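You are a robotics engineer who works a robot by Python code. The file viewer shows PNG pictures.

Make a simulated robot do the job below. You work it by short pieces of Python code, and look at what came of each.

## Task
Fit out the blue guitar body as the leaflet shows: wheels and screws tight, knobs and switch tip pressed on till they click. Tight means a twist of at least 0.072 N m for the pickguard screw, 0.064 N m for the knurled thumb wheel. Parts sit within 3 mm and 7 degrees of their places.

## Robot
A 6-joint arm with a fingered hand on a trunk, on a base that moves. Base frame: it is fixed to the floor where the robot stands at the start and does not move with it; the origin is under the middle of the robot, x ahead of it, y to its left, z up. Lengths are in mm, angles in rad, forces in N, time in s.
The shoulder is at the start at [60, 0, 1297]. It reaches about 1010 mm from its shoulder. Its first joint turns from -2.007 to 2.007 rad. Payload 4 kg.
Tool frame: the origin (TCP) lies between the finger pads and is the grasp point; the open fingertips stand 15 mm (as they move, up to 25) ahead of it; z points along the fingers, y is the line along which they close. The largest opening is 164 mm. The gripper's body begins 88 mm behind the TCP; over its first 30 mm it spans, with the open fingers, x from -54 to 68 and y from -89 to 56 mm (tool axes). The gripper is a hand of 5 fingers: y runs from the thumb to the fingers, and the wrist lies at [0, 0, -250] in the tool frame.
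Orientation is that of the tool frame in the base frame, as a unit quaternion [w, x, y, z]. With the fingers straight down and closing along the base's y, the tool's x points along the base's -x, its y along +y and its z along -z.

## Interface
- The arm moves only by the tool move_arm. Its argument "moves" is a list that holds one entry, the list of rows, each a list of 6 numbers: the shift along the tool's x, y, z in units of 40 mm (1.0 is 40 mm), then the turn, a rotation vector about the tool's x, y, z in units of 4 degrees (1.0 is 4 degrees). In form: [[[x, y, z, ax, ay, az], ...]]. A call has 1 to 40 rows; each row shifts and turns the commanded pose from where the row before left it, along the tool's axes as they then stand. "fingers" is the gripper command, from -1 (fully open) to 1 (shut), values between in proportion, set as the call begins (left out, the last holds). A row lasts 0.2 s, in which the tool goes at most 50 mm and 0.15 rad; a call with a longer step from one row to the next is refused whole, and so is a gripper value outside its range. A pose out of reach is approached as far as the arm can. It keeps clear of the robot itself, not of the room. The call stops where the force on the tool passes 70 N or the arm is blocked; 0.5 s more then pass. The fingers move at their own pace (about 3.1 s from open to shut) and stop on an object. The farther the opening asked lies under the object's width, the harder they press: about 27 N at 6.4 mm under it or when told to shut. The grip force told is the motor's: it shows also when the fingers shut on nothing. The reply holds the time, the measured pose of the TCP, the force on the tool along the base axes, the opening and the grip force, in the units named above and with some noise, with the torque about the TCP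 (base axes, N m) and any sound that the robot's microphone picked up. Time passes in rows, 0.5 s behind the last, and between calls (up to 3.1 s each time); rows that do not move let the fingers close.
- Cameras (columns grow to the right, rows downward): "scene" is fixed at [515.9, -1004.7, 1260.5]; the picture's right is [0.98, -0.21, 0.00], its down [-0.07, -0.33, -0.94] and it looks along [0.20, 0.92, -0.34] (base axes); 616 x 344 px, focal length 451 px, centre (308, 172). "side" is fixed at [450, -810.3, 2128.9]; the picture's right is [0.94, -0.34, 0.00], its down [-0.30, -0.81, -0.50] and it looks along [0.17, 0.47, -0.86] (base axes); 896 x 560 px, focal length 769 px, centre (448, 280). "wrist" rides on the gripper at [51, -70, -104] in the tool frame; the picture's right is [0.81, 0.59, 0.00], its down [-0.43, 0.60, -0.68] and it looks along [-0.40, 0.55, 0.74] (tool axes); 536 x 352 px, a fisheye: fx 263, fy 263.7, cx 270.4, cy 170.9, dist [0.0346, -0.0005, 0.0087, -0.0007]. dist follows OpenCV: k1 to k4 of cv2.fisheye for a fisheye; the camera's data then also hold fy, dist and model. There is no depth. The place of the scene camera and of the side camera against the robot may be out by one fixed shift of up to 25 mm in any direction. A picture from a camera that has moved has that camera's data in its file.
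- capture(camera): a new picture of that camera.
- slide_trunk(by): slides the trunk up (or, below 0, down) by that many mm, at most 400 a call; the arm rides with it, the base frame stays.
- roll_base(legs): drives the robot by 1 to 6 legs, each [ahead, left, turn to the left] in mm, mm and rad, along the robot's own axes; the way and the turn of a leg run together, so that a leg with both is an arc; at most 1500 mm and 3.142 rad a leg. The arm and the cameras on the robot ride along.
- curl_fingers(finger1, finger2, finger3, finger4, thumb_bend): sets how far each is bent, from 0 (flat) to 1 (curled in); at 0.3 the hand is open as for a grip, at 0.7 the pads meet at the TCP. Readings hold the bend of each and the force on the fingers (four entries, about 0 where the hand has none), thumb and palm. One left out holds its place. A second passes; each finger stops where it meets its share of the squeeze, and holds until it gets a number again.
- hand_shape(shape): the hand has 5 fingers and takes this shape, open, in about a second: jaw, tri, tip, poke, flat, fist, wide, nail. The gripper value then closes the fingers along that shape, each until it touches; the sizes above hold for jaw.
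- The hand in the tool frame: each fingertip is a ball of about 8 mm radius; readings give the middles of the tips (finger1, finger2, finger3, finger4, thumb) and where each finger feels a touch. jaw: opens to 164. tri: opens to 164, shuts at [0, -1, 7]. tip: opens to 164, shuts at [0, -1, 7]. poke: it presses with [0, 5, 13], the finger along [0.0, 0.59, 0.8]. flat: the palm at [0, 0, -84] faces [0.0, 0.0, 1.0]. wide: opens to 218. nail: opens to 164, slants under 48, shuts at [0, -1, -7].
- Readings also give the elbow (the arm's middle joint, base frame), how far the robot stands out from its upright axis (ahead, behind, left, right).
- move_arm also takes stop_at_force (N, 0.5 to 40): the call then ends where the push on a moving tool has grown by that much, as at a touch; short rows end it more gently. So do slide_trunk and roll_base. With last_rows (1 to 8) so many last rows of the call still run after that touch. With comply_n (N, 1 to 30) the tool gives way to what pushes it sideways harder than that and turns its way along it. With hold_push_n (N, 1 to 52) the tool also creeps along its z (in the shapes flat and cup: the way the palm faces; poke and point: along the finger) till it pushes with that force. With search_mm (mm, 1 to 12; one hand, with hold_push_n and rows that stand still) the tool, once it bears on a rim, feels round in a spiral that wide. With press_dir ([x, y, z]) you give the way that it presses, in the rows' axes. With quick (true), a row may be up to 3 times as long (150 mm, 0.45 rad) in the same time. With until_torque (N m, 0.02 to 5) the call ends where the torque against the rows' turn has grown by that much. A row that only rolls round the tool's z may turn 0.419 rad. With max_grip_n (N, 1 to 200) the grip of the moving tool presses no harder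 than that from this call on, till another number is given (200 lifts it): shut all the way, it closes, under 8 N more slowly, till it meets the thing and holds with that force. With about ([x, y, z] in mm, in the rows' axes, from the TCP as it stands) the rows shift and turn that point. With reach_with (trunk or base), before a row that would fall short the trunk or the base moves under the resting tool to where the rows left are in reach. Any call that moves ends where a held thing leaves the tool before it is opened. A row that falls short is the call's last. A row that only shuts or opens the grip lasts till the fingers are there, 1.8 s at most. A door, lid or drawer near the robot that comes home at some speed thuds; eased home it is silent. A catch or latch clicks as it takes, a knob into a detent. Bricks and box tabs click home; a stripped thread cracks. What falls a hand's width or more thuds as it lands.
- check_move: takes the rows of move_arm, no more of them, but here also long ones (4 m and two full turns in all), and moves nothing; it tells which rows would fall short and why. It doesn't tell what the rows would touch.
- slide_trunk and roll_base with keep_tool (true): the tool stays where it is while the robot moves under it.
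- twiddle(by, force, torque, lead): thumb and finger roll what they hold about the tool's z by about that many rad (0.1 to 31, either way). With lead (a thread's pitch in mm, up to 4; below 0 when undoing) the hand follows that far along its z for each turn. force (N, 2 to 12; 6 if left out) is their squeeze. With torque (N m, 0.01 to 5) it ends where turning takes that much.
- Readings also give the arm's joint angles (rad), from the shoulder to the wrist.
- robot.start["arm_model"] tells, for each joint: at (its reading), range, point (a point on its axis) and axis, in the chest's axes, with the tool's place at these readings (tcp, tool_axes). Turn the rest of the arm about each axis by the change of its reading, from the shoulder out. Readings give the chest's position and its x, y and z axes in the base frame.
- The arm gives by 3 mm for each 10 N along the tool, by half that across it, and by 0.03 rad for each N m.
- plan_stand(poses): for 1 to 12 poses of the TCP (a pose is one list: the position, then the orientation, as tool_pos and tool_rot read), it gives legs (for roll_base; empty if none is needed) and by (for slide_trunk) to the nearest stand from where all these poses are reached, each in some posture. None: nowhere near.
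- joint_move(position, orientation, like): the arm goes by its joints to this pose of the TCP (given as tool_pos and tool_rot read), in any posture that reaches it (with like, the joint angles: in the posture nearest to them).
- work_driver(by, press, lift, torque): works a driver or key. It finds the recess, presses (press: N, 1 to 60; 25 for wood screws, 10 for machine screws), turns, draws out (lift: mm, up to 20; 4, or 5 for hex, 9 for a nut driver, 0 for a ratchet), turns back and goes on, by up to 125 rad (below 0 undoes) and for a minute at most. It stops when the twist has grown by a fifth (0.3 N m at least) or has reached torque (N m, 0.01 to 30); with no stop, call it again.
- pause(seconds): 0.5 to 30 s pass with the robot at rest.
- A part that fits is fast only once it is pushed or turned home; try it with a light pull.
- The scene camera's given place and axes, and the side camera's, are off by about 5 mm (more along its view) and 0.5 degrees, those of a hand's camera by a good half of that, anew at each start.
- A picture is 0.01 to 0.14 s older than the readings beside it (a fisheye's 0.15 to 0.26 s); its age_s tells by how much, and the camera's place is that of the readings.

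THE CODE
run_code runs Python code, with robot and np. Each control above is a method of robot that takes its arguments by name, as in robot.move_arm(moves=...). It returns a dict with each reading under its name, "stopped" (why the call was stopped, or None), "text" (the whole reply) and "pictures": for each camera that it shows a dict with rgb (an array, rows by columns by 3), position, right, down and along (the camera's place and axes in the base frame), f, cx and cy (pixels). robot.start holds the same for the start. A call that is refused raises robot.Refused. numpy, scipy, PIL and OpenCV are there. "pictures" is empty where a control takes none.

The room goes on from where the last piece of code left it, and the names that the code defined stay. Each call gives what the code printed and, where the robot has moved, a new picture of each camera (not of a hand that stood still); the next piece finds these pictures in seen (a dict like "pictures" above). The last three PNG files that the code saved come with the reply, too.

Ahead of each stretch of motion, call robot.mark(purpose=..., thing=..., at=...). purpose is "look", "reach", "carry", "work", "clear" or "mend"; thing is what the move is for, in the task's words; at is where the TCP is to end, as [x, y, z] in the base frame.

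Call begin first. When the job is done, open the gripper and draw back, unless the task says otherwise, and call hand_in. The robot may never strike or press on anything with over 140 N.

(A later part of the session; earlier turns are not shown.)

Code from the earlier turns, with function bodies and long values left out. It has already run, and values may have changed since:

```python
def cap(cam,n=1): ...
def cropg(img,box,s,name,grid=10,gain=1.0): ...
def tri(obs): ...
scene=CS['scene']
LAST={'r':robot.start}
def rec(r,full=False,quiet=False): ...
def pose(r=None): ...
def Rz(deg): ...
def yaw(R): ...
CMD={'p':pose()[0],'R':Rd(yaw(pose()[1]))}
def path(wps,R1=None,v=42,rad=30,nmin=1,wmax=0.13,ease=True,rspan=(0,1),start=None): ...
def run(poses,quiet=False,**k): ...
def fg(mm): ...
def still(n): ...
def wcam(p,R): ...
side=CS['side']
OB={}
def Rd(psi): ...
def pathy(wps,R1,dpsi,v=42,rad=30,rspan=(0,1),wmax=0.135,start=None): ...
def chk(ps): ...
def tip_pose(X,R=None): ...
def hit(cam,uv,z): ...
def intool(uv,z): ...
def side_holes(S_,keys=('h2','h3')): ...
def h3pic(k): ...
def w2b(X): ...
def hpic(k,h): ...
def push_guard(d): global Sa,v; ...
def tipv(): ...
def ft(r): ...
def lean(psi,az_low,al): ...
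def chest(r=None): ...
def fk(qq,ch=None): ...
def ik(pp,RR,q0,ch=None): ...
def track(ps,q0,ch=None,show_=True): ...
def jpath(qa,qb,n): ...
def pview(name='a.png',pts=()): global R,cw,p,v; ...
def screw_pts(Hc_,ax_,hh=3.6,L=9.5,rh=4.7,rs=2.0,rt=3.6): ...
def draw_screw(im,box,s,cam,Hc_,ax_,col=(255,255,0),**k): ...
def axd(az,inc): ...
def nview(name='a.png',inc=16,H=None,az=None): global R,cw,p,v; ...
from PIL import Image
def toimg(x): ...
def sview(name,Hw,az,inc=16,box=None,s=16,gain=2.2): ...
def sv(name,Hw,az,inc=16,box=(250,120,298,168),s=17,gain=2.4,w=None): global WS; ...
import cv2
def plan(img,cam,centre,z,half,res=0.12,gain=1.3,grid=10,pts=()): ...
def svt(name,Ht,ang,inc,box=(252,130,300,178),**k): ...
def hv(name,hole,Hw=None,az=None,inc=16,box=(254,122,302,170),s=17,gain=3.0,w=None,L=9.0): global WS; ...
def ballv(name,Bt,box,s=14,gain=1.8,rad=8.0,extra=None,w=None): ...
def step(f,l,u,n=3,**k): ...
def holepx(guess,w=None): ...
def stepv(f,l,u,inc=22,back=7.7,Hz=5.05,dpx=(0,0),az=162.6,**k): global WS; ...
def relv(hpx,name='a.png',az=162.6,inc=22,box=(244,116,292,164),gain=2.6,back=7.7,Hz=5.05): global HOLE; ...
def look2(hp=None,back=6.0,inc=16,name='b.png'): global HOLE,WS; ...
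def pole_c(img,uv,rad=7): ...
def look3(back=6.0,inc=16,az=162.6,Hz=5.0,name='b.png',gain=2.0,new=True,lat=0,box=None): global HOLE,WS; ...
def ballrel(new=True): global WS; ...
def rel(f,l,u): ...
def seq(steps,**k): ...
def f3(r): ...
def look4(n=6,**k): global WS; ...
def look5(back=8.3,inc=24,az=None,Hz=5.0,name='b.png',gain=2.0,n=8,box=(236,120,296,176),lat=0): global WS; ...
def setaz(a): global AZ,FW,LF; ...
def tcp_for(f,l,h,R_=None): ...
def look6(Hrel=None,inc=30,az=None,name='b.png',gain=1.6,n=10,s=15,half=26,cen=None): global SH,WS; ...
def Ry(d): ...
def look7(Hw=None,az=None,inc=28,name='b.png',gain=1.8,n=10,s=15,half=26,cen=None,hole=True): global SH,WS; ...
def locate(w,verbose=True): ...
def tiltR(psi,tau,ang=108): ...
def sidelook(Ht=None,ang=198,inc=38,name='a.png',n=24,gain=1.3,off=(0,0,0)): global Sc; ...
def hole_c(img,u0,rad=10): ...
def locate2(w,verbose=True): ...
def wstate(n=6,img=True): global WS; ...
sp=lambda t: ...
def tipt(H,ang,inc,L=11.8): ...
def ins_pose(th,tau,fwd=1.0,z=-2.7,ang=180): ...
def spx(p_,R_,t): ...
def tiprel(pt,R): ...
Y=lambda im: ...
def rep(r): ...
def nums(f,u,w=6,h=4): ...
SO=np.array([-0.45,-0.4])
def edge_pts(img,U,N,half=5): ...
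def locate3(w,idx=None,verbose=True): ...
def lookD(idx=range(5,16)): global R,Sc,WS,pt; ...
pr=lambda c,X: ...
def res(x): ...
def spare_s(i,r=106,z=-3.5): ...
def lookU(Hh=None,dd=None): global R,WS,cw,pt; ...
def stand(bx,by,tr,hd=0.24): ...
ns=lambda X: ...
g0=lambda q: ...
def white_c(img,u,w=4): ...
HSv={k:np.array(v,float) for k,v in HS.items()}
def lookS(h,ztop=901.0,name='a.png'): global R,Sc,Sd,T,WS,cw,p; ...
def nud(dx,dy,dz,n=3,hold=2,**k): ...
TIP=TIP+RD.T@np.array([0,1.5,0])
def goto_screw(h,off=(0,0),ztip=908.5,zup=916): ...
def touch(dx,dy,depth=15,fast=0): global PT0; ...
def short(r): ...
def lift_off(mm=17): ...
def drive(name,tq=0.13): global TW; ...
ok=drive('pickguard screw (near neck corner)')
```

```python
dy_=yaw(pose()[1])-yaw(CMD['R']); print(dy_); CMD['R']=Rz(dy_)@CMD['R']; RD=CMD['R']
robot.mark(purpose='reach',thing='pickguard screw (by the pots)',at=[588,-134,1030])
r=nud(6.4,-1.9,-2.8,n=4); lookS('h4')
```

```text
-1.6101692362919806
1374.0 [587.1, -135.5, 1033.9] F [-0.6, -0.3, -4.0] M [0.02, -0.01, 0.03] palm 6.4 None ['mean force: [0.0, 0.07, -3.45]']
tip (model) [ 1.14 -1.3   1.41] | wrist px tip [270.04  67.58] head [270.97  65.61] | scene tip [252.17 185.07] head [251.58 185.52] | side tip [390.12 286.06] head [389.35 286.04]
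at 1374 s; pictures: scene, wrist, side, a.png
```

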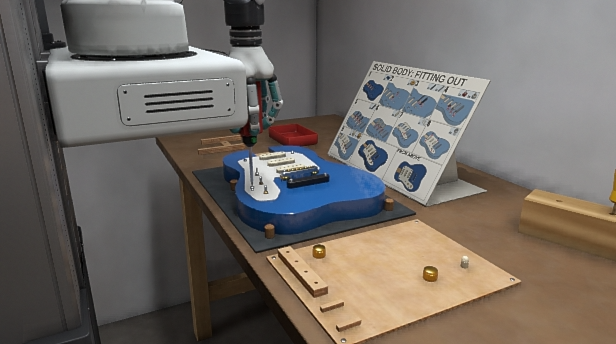

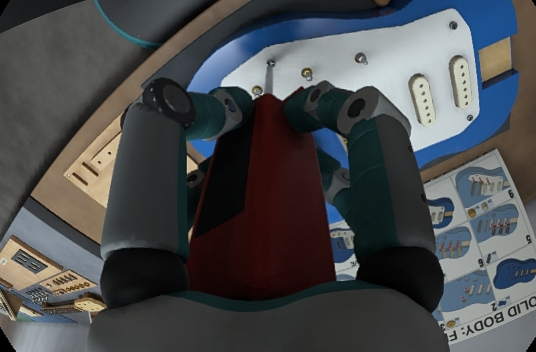

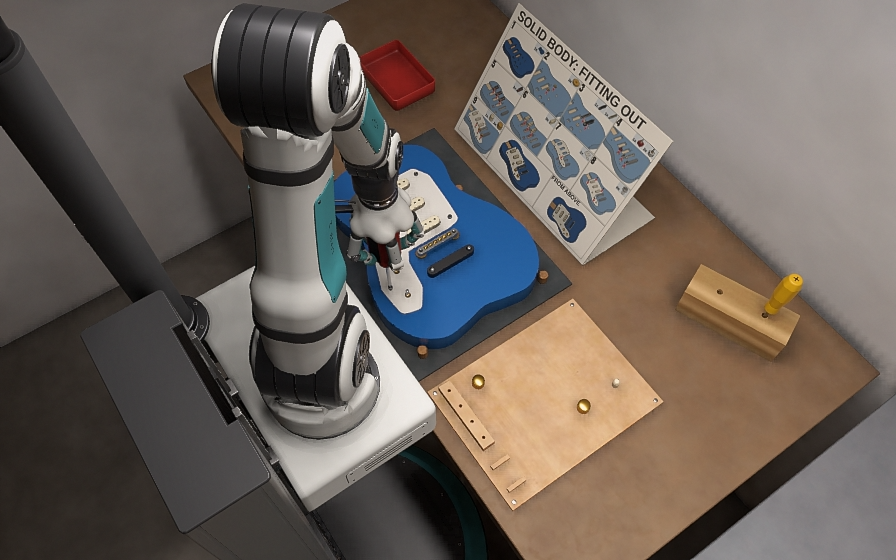

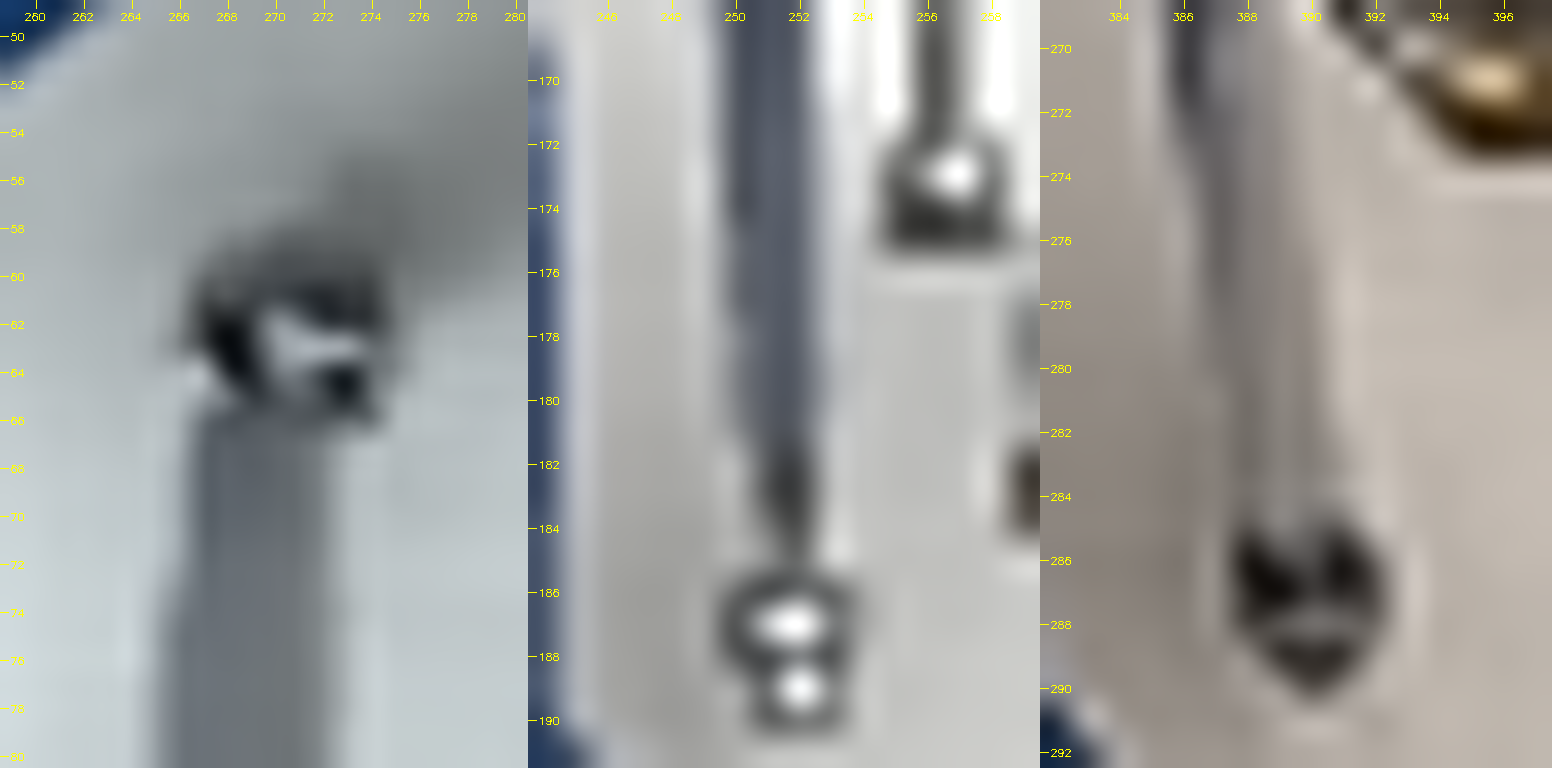

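```python
robot.mark(purpose='work',thing='pickguard screw (by the pots)',at=[588,-134,1025])
p0=CMD['p'].copy()
ps=[(p0+np.array([0,0.8*min(i/2,1),-max(i-1,0)*1.0]),CMD['R']) for i in range(1,11)]
r=run(ps,quiet=True,stop_at_force=3); rep(r)
if r['stopped']: CMD['p']=np.array([p0[0],p0[1]+0.8,pose()[0][2]])
lookS('h4')
```

```text
1376.2 [587.6, -134.8, 1029.6] gap 41.9 ff [26.8, 21.6, 17.8, 23.8, 30.3, 6.3] touch [[18.7, -7.2, 6.0], [11.3, 17.1, 5.0], [-7.0, 19.2, 3.0], [-23.1, -4.3, 5.8], [-0.8, -24.3, 6.0]] F [-0.6, -0.2, -2.6] stopped in row 9: the force on the tool changed by as much as was asked; the commanded pose now lies on the row's line, as far along as the tool got []
tip (model) [ 1.64 -0.6  -2.89] | wrist px tip [270.04  67.58] head [270.14  66.92] | scene tip [252.46 186.86] head [251.58 185.52] | side tip [390.41 286.82] head [389.35 286.04]
at 1376 s; pictures: scene, wrist, side, a.png
```

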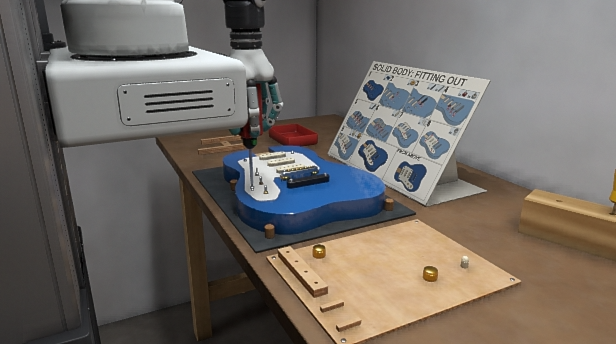

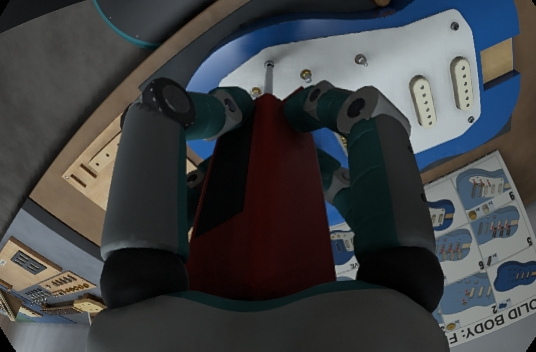

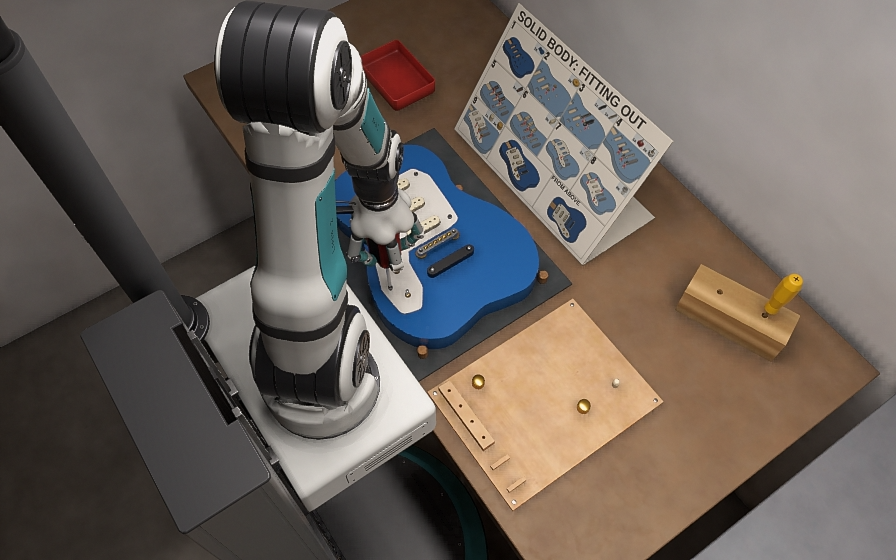

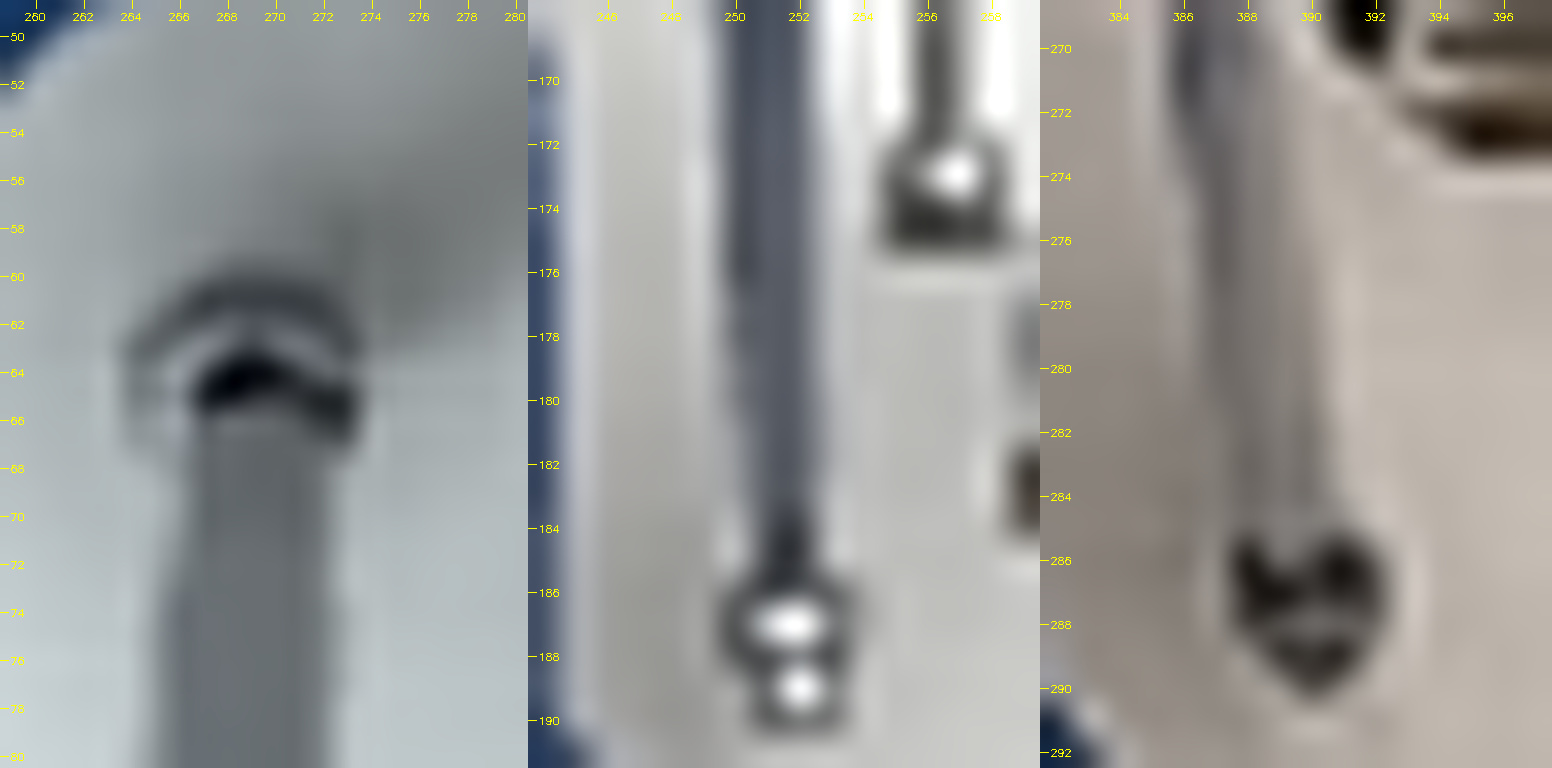

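```python
ok=drive('pickguard screw (by the pots)'); print(ok, yaw(pose()[1]))
if ok: lookS('h4',ztop=896.5)
```

```text
1378.2 [587.0, -133.8, 1027.8] F [-0.8, -0.7, 9.8] M [-0.16, 0.04, 0.06] None ['mean force: [-0.39, -0.93, 9.11]']
1384.0 [588.1, -133.7, 1025.9] F [-0.4, 0.2, -0.6] M [0.02, 0.13, 0.05] stopped in row 27: the torque grew by the amount asked; the commanded pose is now the measured one []
1385.2 [587.1, -134.1, 1041.3] F [0.2, 0.1, -2.9] M [0.03, -0.01, 0.01] None []
True -73.64846324073835
tip (model) [ 1.76 -0.42 13.31] | wrist px tip [270.04  67.58] head [269.72  61.17] | scene tip [252.29 181.55] head [251.67 187.54] | side tip [390.04 283.53] head [389.5  287.25]
at 1385 s; pictures: scene, wrist, side, a.png
```

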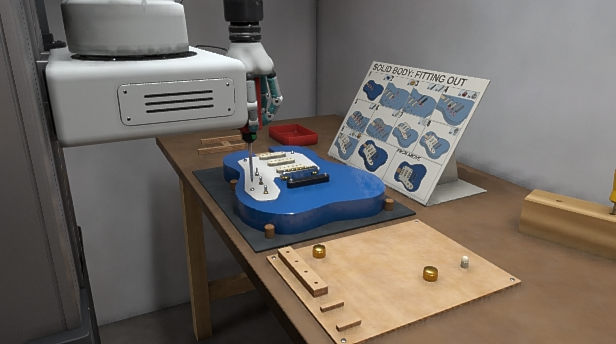

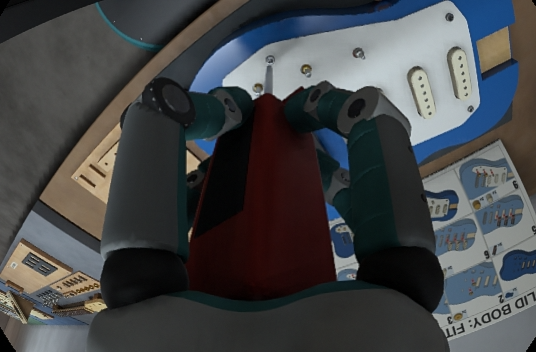

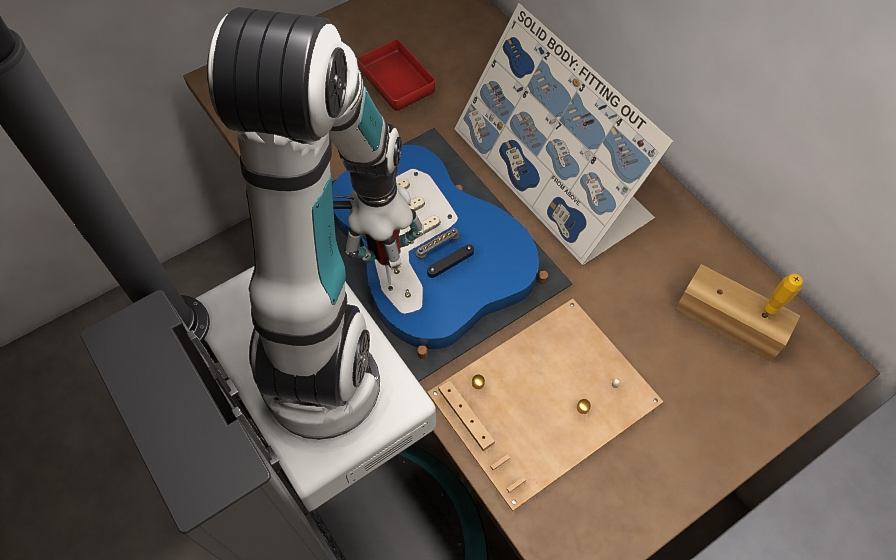

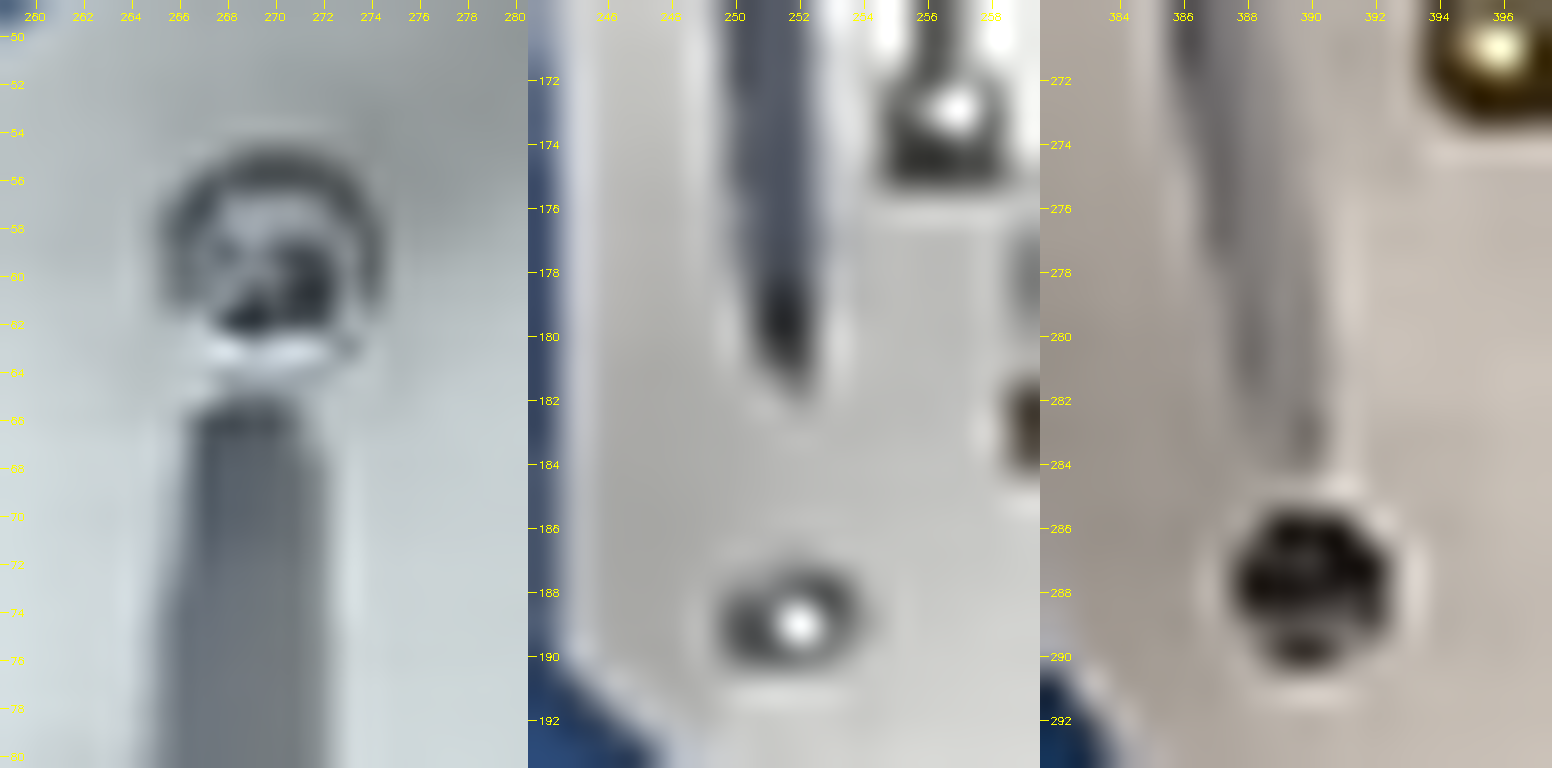

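```python
dy_=yaw(pose()[1])-yaw(CMD['R']); CMD['R']=Rz(dy_)@CMD['R']
RB=Rd(31); BH=np.array([1138.3,-351.8,909.5])
robot.mark(purpose='carry',thing='red electric driver, back to its block',at=[1137,-352,978])
tgt=tip_pose(BH+[0,0,13],RB); p0=CMD['p'].copy()
ps=pathy([p0+[8,0,24],[760,-190,1072],[1000,-330,1072],tgt+[0,0,14],tgt],RB,31-yaw(CMD['R']),v=42,rad=40,rspan=(0.22,0.85))
print(len(ps),[tuple(int(v) for v in np.round(x[0])) for x in ps]); chk(ps)
r=run(ps+[ps[-1]],quiet=True); rep(r)
WS=cap('wrist',10); Sc=cap('scene',20); Sd=cap('side',10); p,R=pose(); cw=wcam(p,R); T=p+R@TIP
print('tip-hole',T-BH,'wrist',pr(cw,T),pr(cw,BH),'scene',pr(scene,T),pr(scene,BH))
A=cropg(WS['f32'],(256,46,284,82),20,None,grid=2,gain=1.2); B=cropg(Sc['f32'],(548,180,572,210),24,None,grid=2,gain=1.2); C=cropg(Sd['f32'],(708,272,734,302),24,None,grid=2,gain=1.2)
Image.fromarray(np.hstack([A,B,C])).save('a.png')
```

```text
22 [(590, -134, 1049), (606, -138, 1063), (635, -148, 1067), (665, -158, 1068), (694, -168, 1069), (724, -178, 1071), (753, -189, 1071), (781, -203, 1072), (809, -218, 1072), (836, -234, 1072), (863, -250, 1072), (890, -266, 1072), (917, -281, 1072), (944, -297, 1072), (971, -313, 1072), (999, -326, 1072), (1030, -335, 1071), (1060, -340, 1070), (1091, -345, 1069), (1122, -350, 1067), (1138, -353, 1060), (1138, -353, 1054)]
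every row is in reach
fingertips at the last pose, as now bent (base frame): [[1122.0, -371.0, 1052.0], [1118.0, -341.0, 1054.0], [1132.0, -330.0, 1055.0], [1163.0, -342.0, 1052.0], [1154.0, -378.0, 1052.0]]
1390.2 [1138.8, -354.3, 1059.2] gap 41.9 ff [27.1, 22.0, 17.8, 22.7, 29.6, 5.6] touch [[19.1, -6.9, 6.1], [11.2, 16.5, 3.3], [-6.5, 17.9, 2.5], [-23.1, -3.5, 4.6], [0.9, -25.4, 6.0]] F [-0.1, -0.1, -3.5] None []
tip-hole [ 1.9  -1.04 18.21] wrist [270.04  67.58] [272.16  62.11] scene [562.28 192.03] [559.11 200.93]
at 1390 s; pictures: scene, wrist, side, a.png
```

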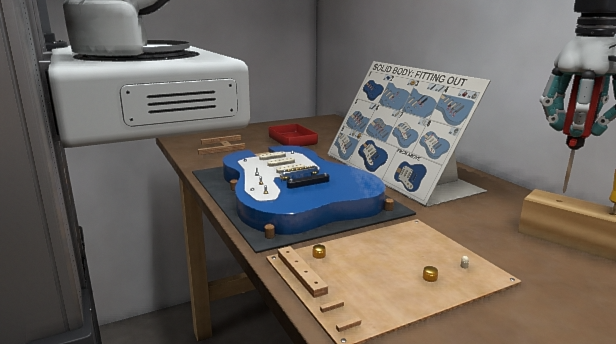

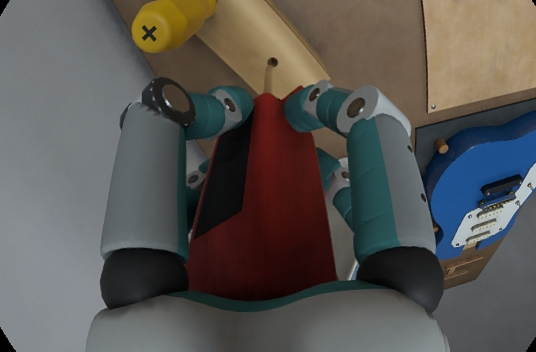

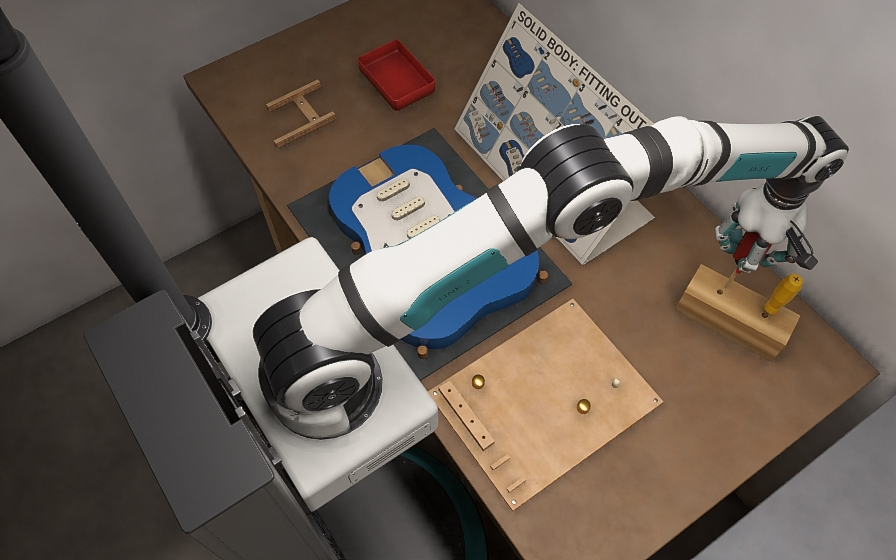

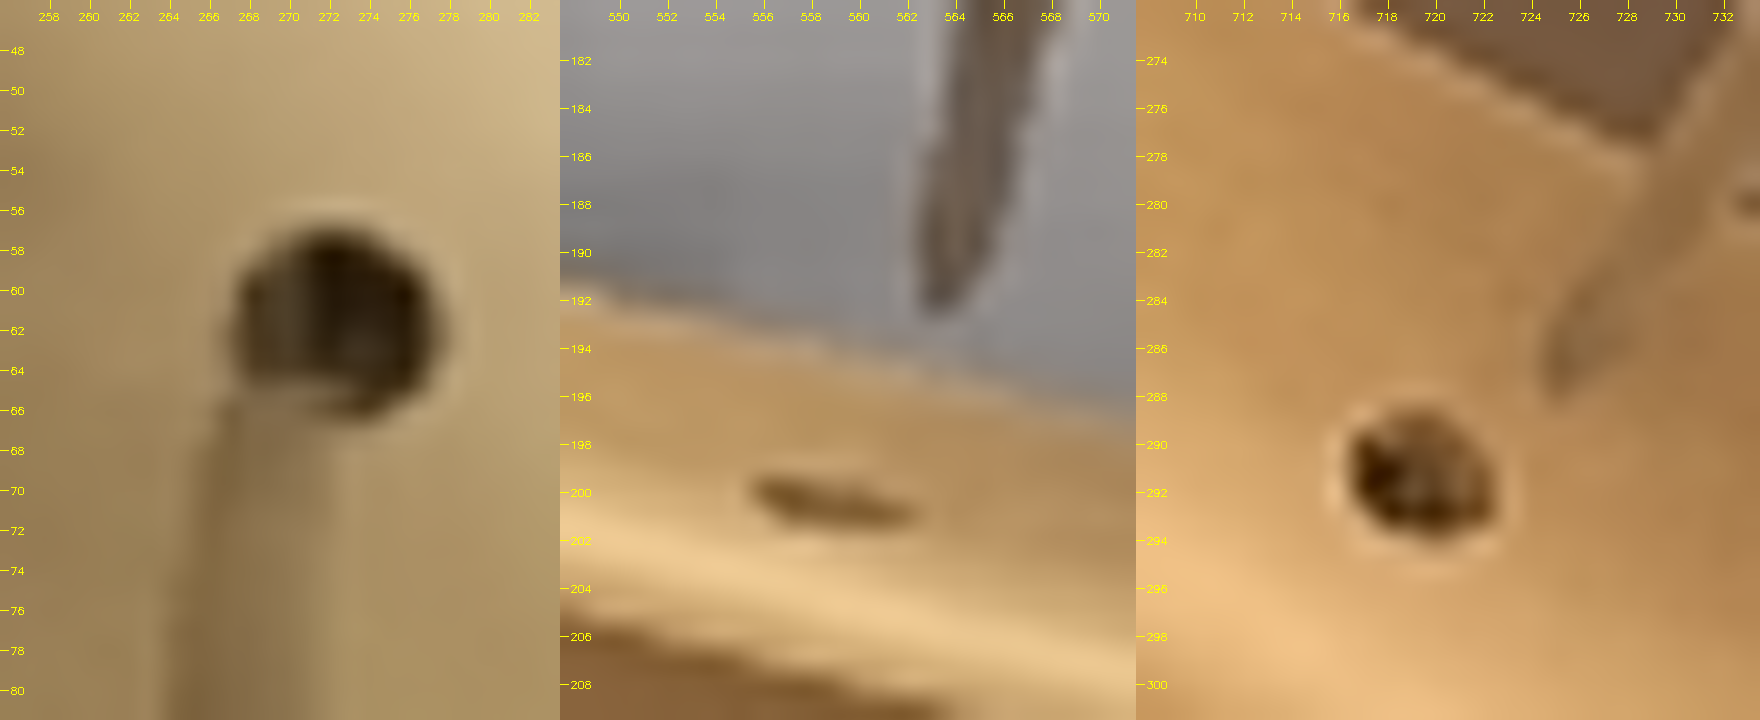

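```python
p0=CMD['p'].copy(); print(p0)
ps=[(p0+np.array([-2.7,1.7,0])*min(i/2,1)+[0,0,-4.5*i],CMD['R']) for i in range(1,19)]
r=run(ps,quiet=True,stop_at_force=4); rep(r); print(ps[-1][0])
```

```text
[1137.84 -352.73 1054.  ]
1394.7 [1135.3, -351.0, 977.5] gap 41.8 ff [27.6, 22.6, 17.7, 22.9, 29.1, 5.5] touch [[18.6, -6.3, 6.2], [11.7, 15.8, 4.9], [-6.0, 18.1, 2.9], [-21.8, -3.3, 4.9], [0.7, -25.0, 5.8]] F [-1.0, 0.7, -2.6] stopped in row 18: the force on the tool changed by as much as was asked; the commanded pose now lies on the row's line, as far along as the tool got []
[1135.14 -351.03  973.  ]
at 1395 s; pictures: scene, wrist, side
```

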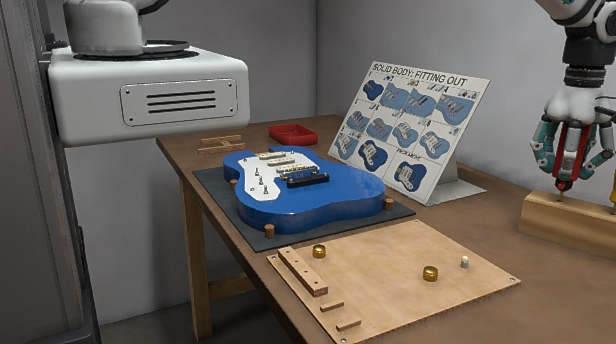

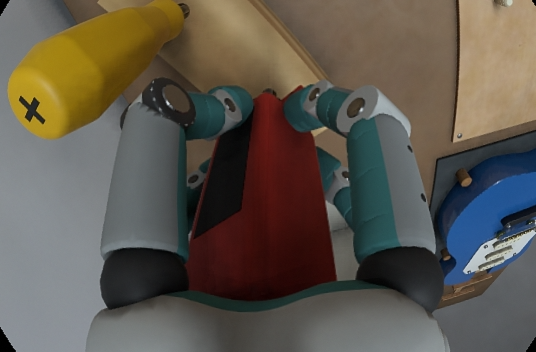

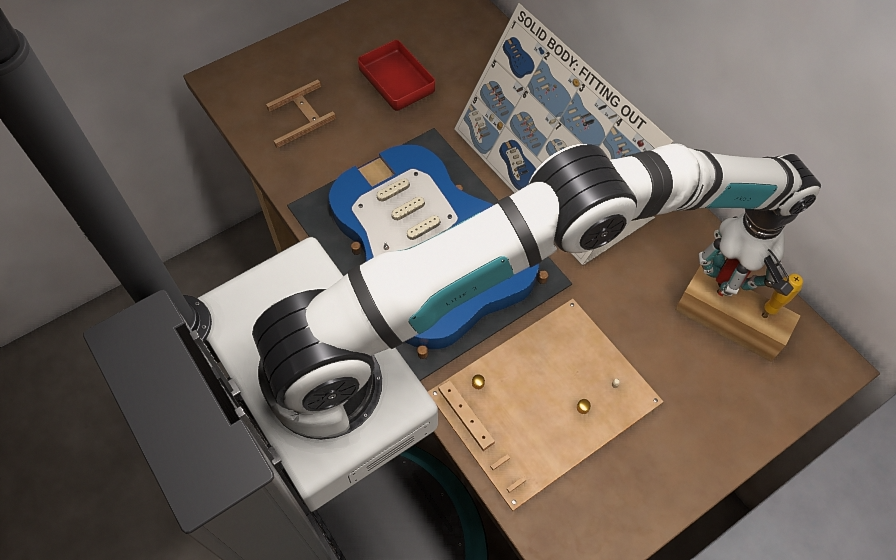

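```python
robot.mark(purpose='clear',thing='red electric driver',at=[1136,-351,1108])
CMD['p']=np.array([1135.3,-351.0,977.5])
r=run(still(3),quiet=True,fingers=fg(60)); rep(r)
if max(r['finger forces'][:5])<3:
    ps=path([CMD['p']+[0.8,-0.5,132]],None,v=24)
    r=run(ps,quiet=True); rep(r)
Sd=cap('side',10); Sc=cap('scene',10)
```

```text
1396.4 [1137.7, -352.1, 978.3] gap 60.8 ff [0.1, 0.0, 0.0, 0.0, 0.1, 1.8] touch None F [0.4, 0.4, 1.7] None []
1398.4 [1137.0, -352.4, 1110.4] gap 60.8 ff [0.0, 0.0, 0.0, 0.0, 0.1, 0.0] touch None F [0.2, -0.7, 0.3] None []
at 1398 s; pictures: scene, wrist, side
```

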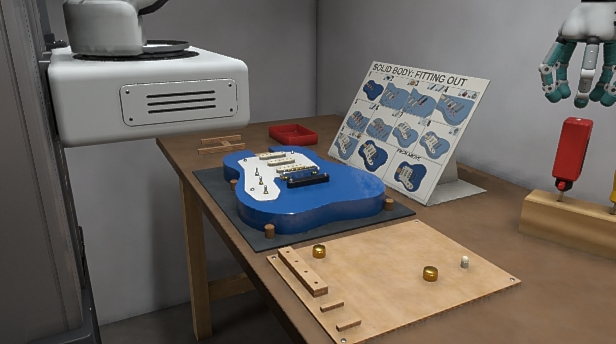

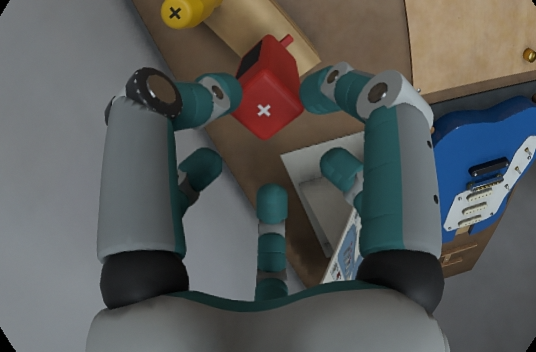

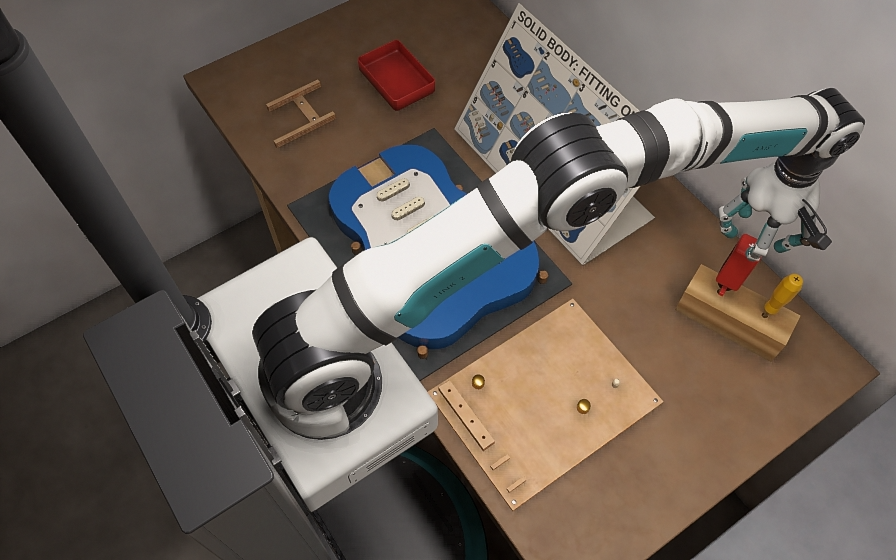

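```python
Sc=cap('scene',40); Sd=cap('side',20)
parts={'kN':(679.5,-345),'kF':(832.9,-449.5),'tip':(904.6,-428.7)}
ims=[]
for k,xy in parts.items():
    u=pr(scene,np.r_[xy,854.]); a_=cropg(Sc['f32'],(int(u[0])-11,int(u[1])-11,int(u[0])+12,int(u[1])+12),20,None,grid=2)
    u=pr(side,np.r_[xy,854.]); b_=cropg(Sd['f32'],(int(u[0])-11,int(u[1])-11,int(u[0])+12,int(u[1])+12),20,None,grid=2); ims.append(np.vstack([a_,b_]))
    print(k,'scene base',pr(scene,np.r_[xy,845.3]),'top',pr(scene,np.r_[xy,863.]),'side',pr(side,np.r_[xy,845.3]),pr(side,np.r_[xy,863.]))
Image.fromarray(np.hstack(ims)).save('a.png')
cropg(Sc['f32'],(244,160,276,200),24,'b.png',grid=2)
for nm,X in (('sw',(607.3,-46.1,912.5)),('p1',(609.6,-102.7,910)),('p2',(613.2,-155.9,910))): print(nm,pr(scene,np.array(X))+SO,pr(scene,np.r_[X[:2],892.4])+SO)
print({k:OB[k] for k in OB if k in('pot1p','swp','pot2p','sc4','tip','knobN','knobF','strip','rails','pegs','bridgep','pk3','tailp')})
```

```text
kN scene base [319.28 256.  ] top [319.39 246.91] side [478.65 384.3 ] [479.01 380.43]
kF scene base [429.43 278.67] top [430.49 268.95] side [582.65 408.72] [584.23 405.07]
tip scene base [463.56 266.61] top [464.84 257.23] side [614.49 384.99] [616.4  381.13]
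sw [256.21 166.05] [256.53 174.44]
p1 [260.28 175.57] [260.55 183.25]
p2 [265.19 184.34] [265.44 192.36]
{'knobN': [(array([ 679.45, -344.96]), array([ 679.45, -344.96]), 11.5, 864)], 'knobF': [(array([ 832.9 , -449.47]), array([ 832.9 , -449.47]), 11.5, 864)], 'tip': [(array([ 904.6, -428.7]), array([ 904.6, -428.7]), 6, 861), (array([ 904.6, -428.7]), array([ 904.6, -428.7]), 4.5, 863.3)], 'strip': [(array([ 624., -337.]), array([ 652., -448.]), 13, 861.5)], 'rails': [(array([ 646., -492.]), array([ 678., -484.]), 4.5, 852), (array([ 658., -537.]), array([ 689., -529.]), 4.5, 852)], 'pegs': [(array([ 605.98, -256.91]), array([ 605.98, -256.91]), 9, 868), (array([ 869.85, -188.79]), array([ 869.85, -188.79]), 9, 868)], 'tailp': [(array([ 670.5, -128.7]), array([ 749.75, -108.25]), 10, 904)], 'bridgep': [(array([663.6, -85.5]), array([735.5 , -67.05]), 7, 915)], 'pot1p': [(array([ 609.56, -102.66]), array([ 609.56, -102.66]), 4.5, 896.5), (array([ 609.56, -102.66]), array([ 609.56, -102.66]), 4, 910)], 'swp': [(array([607.28, -46.13]), array([607.28, -46.13]), 4.6, 899.5), (array([607.28, -46.13]), array([607.28, -46.13]), 2.5, 913)], 'pot2p': [(array([ 613.24, -155.86]), array([ 613.24, -155.86]), 4, 911)], 'pk3': [(array([661.84, -36.45]), array([713.17, -23.25]), 12.5, 903.0)], 'sc4': [(array([ 587.54, -133.78]), array([ 587.54, -133.78]), 4.8, 902.0)]}
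at 1398 s; pictures: a.png, b.png
```

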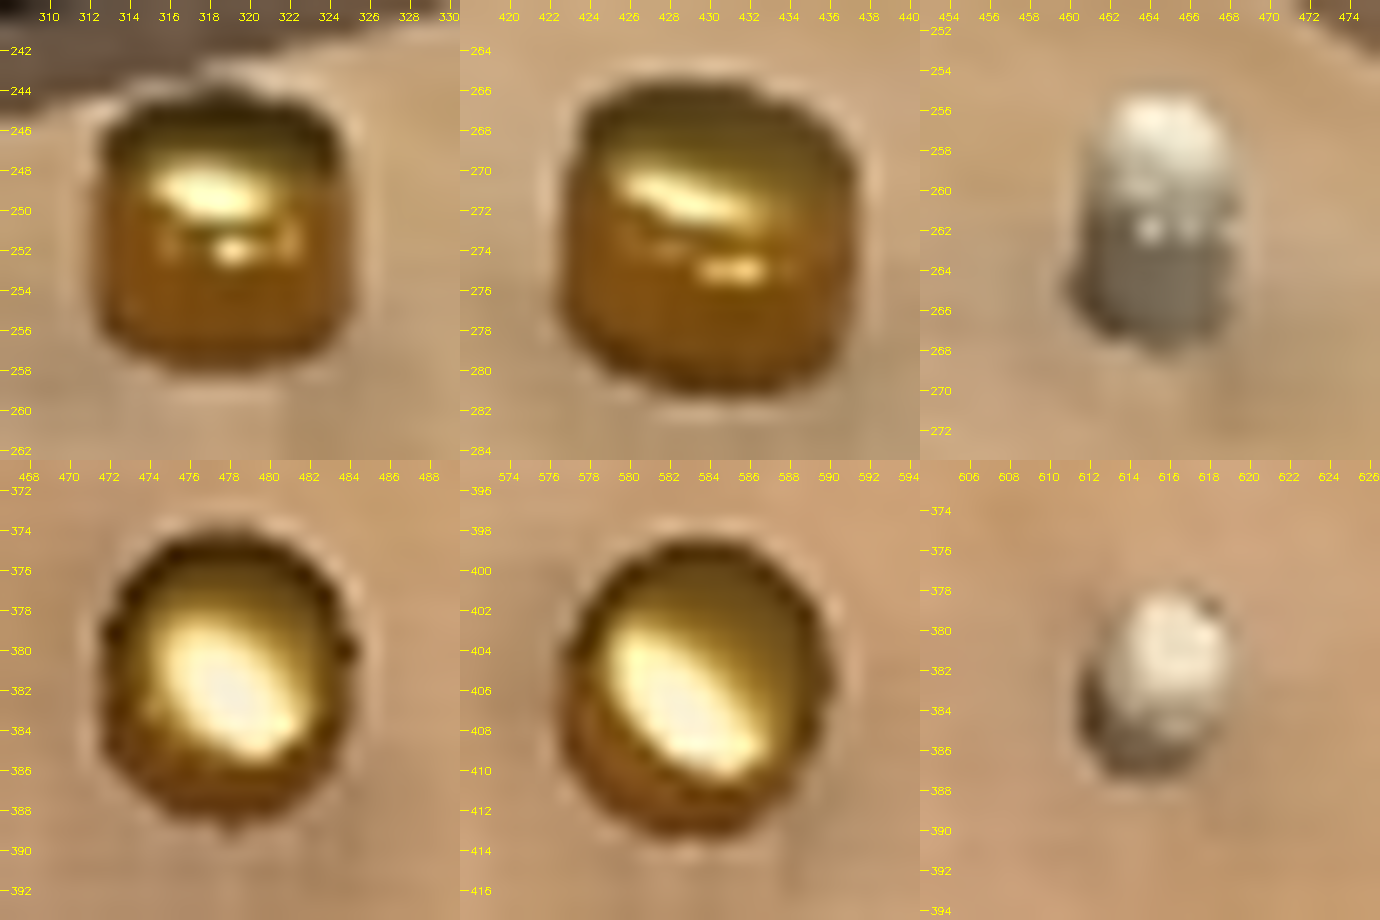

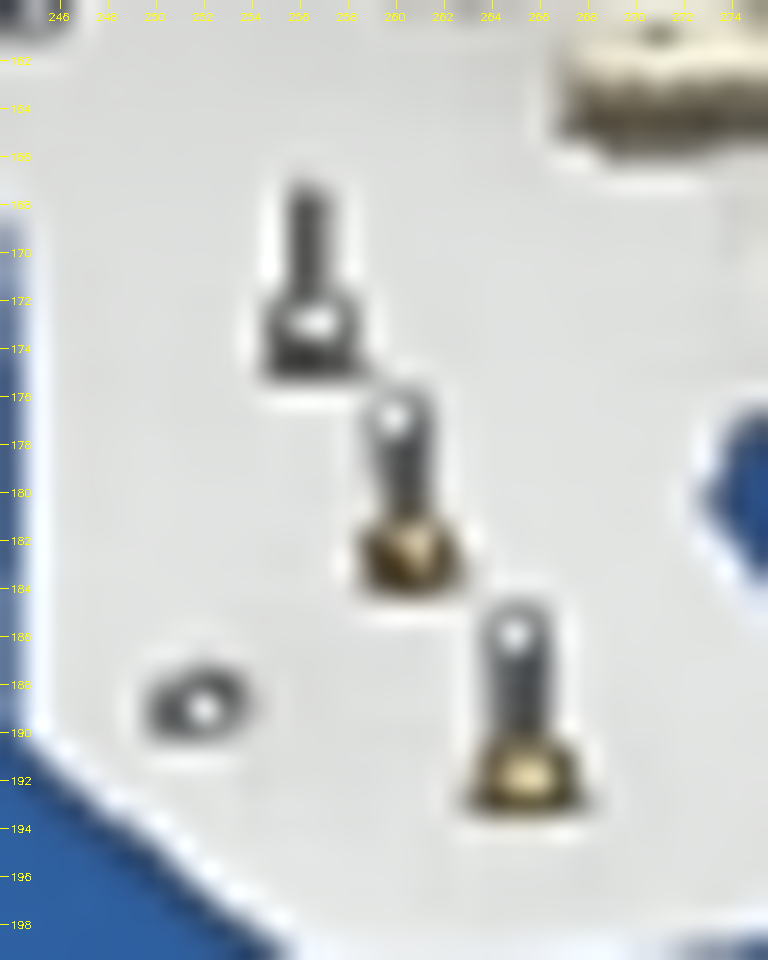

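```python
robot.mark(purpose='reach',thing='switch tip',at=[905,-429,862])
b=LAST['r']['robot x, y, heading']; dxy=Rz(-np.degrees(b[2]))@np.array([215-b[0],-400-b[1],0]); print(dxy)
r=rec(robot.roll_base(legs=[[float(dxy[0]),float(dxy[1]),0.0]]),quiet=True); rep(r); print(r['robot x, y, heading'])
p,R=pose(); CMD['p']=p; CMD['R']=Rd(yaw(R))
RK=Rd(-54); PT=np.array([904.6,-428.7])
ps=pathy([[PT[0]+6,PT[1]+8,990],[PT[0],PT[1],900]],RK,-54-yaw(R),v=30,rad=60,rspan=(0,0.8))
print(len(ps)); chk(ps)
r=run(ps+[ps[-1]],quiet=True,fingers=fg(32)); rep(r); print(r['fingertips'],r['joint angles'])
WS=cap('wrist',10); p,R=pose(); cw=wcam(p,R)
print(pr(cw,np.r_[PT,845.3]),pr(cw,np.r_[PT,863]))
def cyl(im,box,s,cam,c,zs,rs,col=(255,0,0)):
    a=np.radians(np.arange(0,360,6))
    for z,r_ in zip(zs,rs):
        X=np.stack([c[0]+r_*np.cos(a),c[1]+r_*np.sin(a),np.full_like(a,z)],-1)
        cv2.polylines(im,[np.round((np.asarray(cam.proj(X))[:,:2]+0.5-np.array(box[:2]))*s).astype(np.int32)],True,col,1)
u=pr(cw,np.r_[PT,854]); box=(int(u[0])-24,int(u[1])-24,int(u[0])+24,int(u[1])+24); s=14
im=cropg(WS['f32'],box,s,None,grid=5,gain=1.2); im0=im.copy(); cyl(im,box,s,cw,PT,(845.3,857,863.5),(6.2,6.2,3.5))
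Image.fromarray(np.hstack([im,im0])).save('a.png')
```

```text
[-145.73   62.61    0.  ]
1400.4 [978.2, -332.1, 1109.3] gap 60.8 ff [0.0, 0.0, 0.0, 0.0, 0.0, 0.1] touch None F [-0.8, 0.5, -0.3] None []
[209.4, -403.3, 0.256]
14
every row is in reach
fingertips at the last pose, as now bent (base frame): [[875.0, -405.0, 893.0], [918.0, -391.0, 894.0], [943.0, -426.0, 894.0], [917.0, -463.0, 893.0], [875.0, -449.0, 893.0]]
1404.4 [906.8, -424.9, 898.6] gap 30.8 ff [0.0, 0.1, 0.0, 0.0, 0.0, 0.0] touch None F [0.6, -0.4, 0.0] None []
[[21.0, -7.1, 6.0], [13.5, 19.6, 5.7], [-13.6, 18.9, 6.9], [-22.7, -7.0, 7.0], [0.2, -24.4, 7.1]] [0.323, 1.098, 0.0, 1.306, 0.012, 0.73, -0.707]
[264.62 102.56] [264.26 115.76]
at 1404 s; pictures: scene, wrist, side, a.png
```

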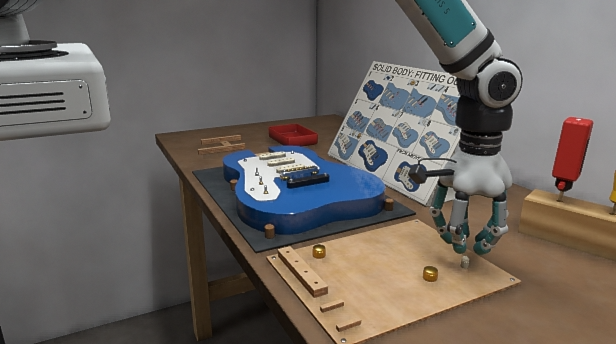

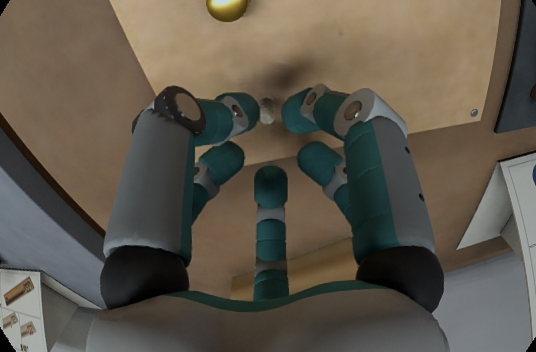

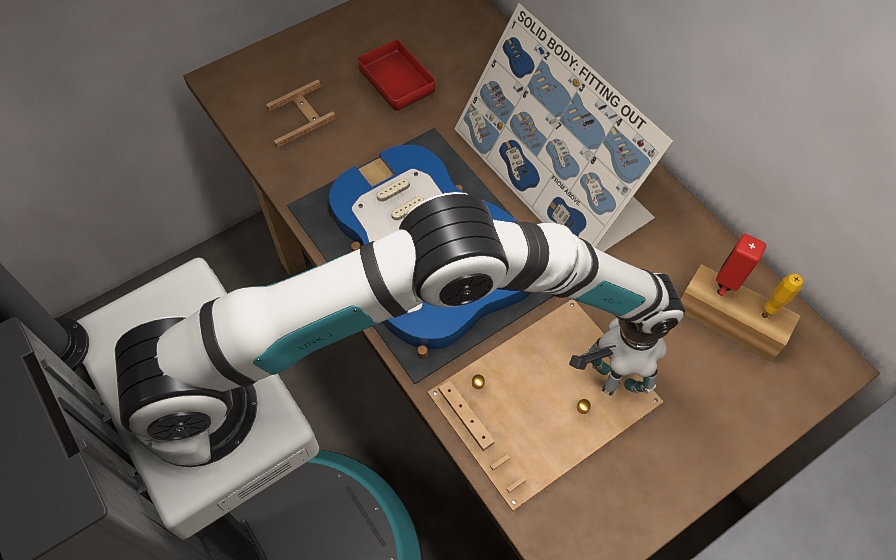

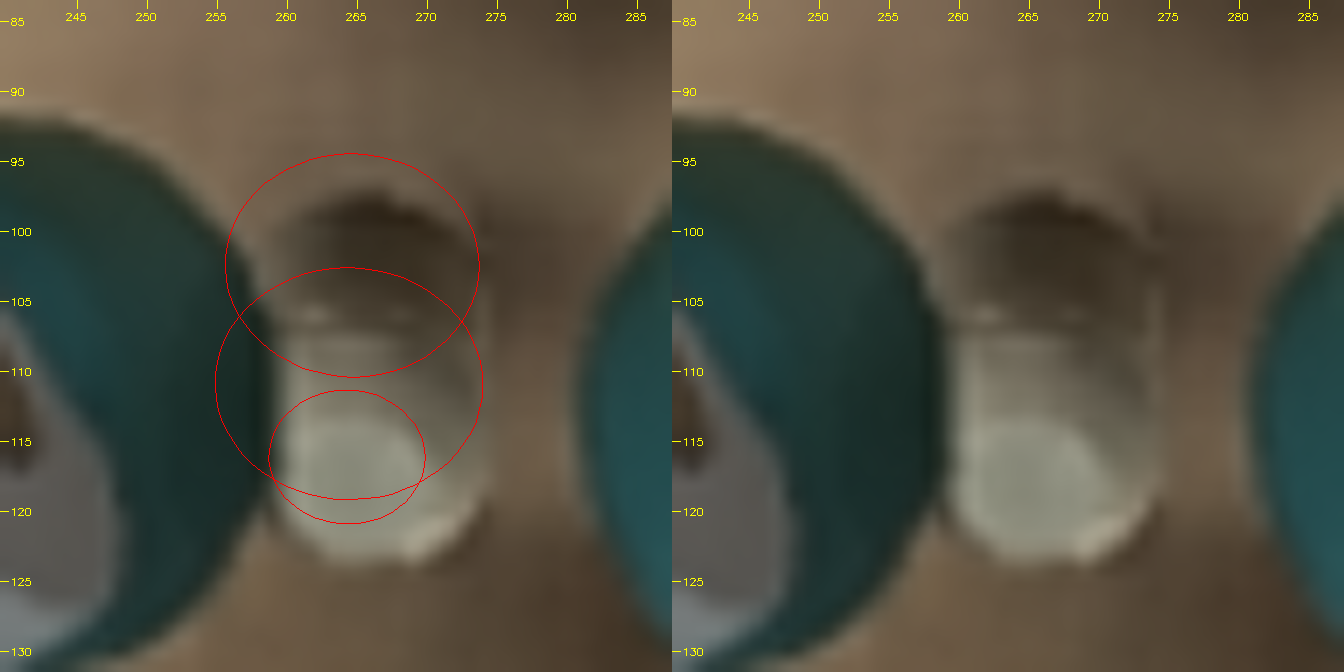

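```python
c=hit(cw,np.array([266.2,105.2]),845.3); c2=hit(cw,np.array([266.0,118.3]),863.3); print(c,c2)
dxy=(c[:2]+c2[:2])/2-p[:2]; print(dxy)
p0=CMD['p'].copy(); tgt=p0+np.r_[dxy,863.2-p[2]]
ps=path([p0+np.r_[dxy,-12],tgt],None,v=8,rad=6)
r=run(ps+[ps[-1]],quiet=True); rep(r)
WS=cap('wrist',8); p,R=pose(); cw=wcam(p,R)
box=(240,115,304,185); s=11
im=cropg(WS['f32'],box,s,None,grid=5,gain=1.5); im0=im.copy(); cyl(im,box,s,cw,p[:2],(845.3,857,863.5),(5.8,5.8,3.5))
Image.fromarray(np.hstack([im,im0])).save('a.png')
```

```text
[ 906.67 -427.64  845.3 ] [ 906.3  -427.62  863.3 ]
[-0.31 -2.73]
1406.1 [905.6, -430.2, 863.5] gap 30.8 ff [0.1, 0.1, 0.1, 0.1, 0.0, 0.0] touch None F [-0.5, -0.7, -0.4] None []
at 1406 s; pictures: scene, wrist, side, a.png
```

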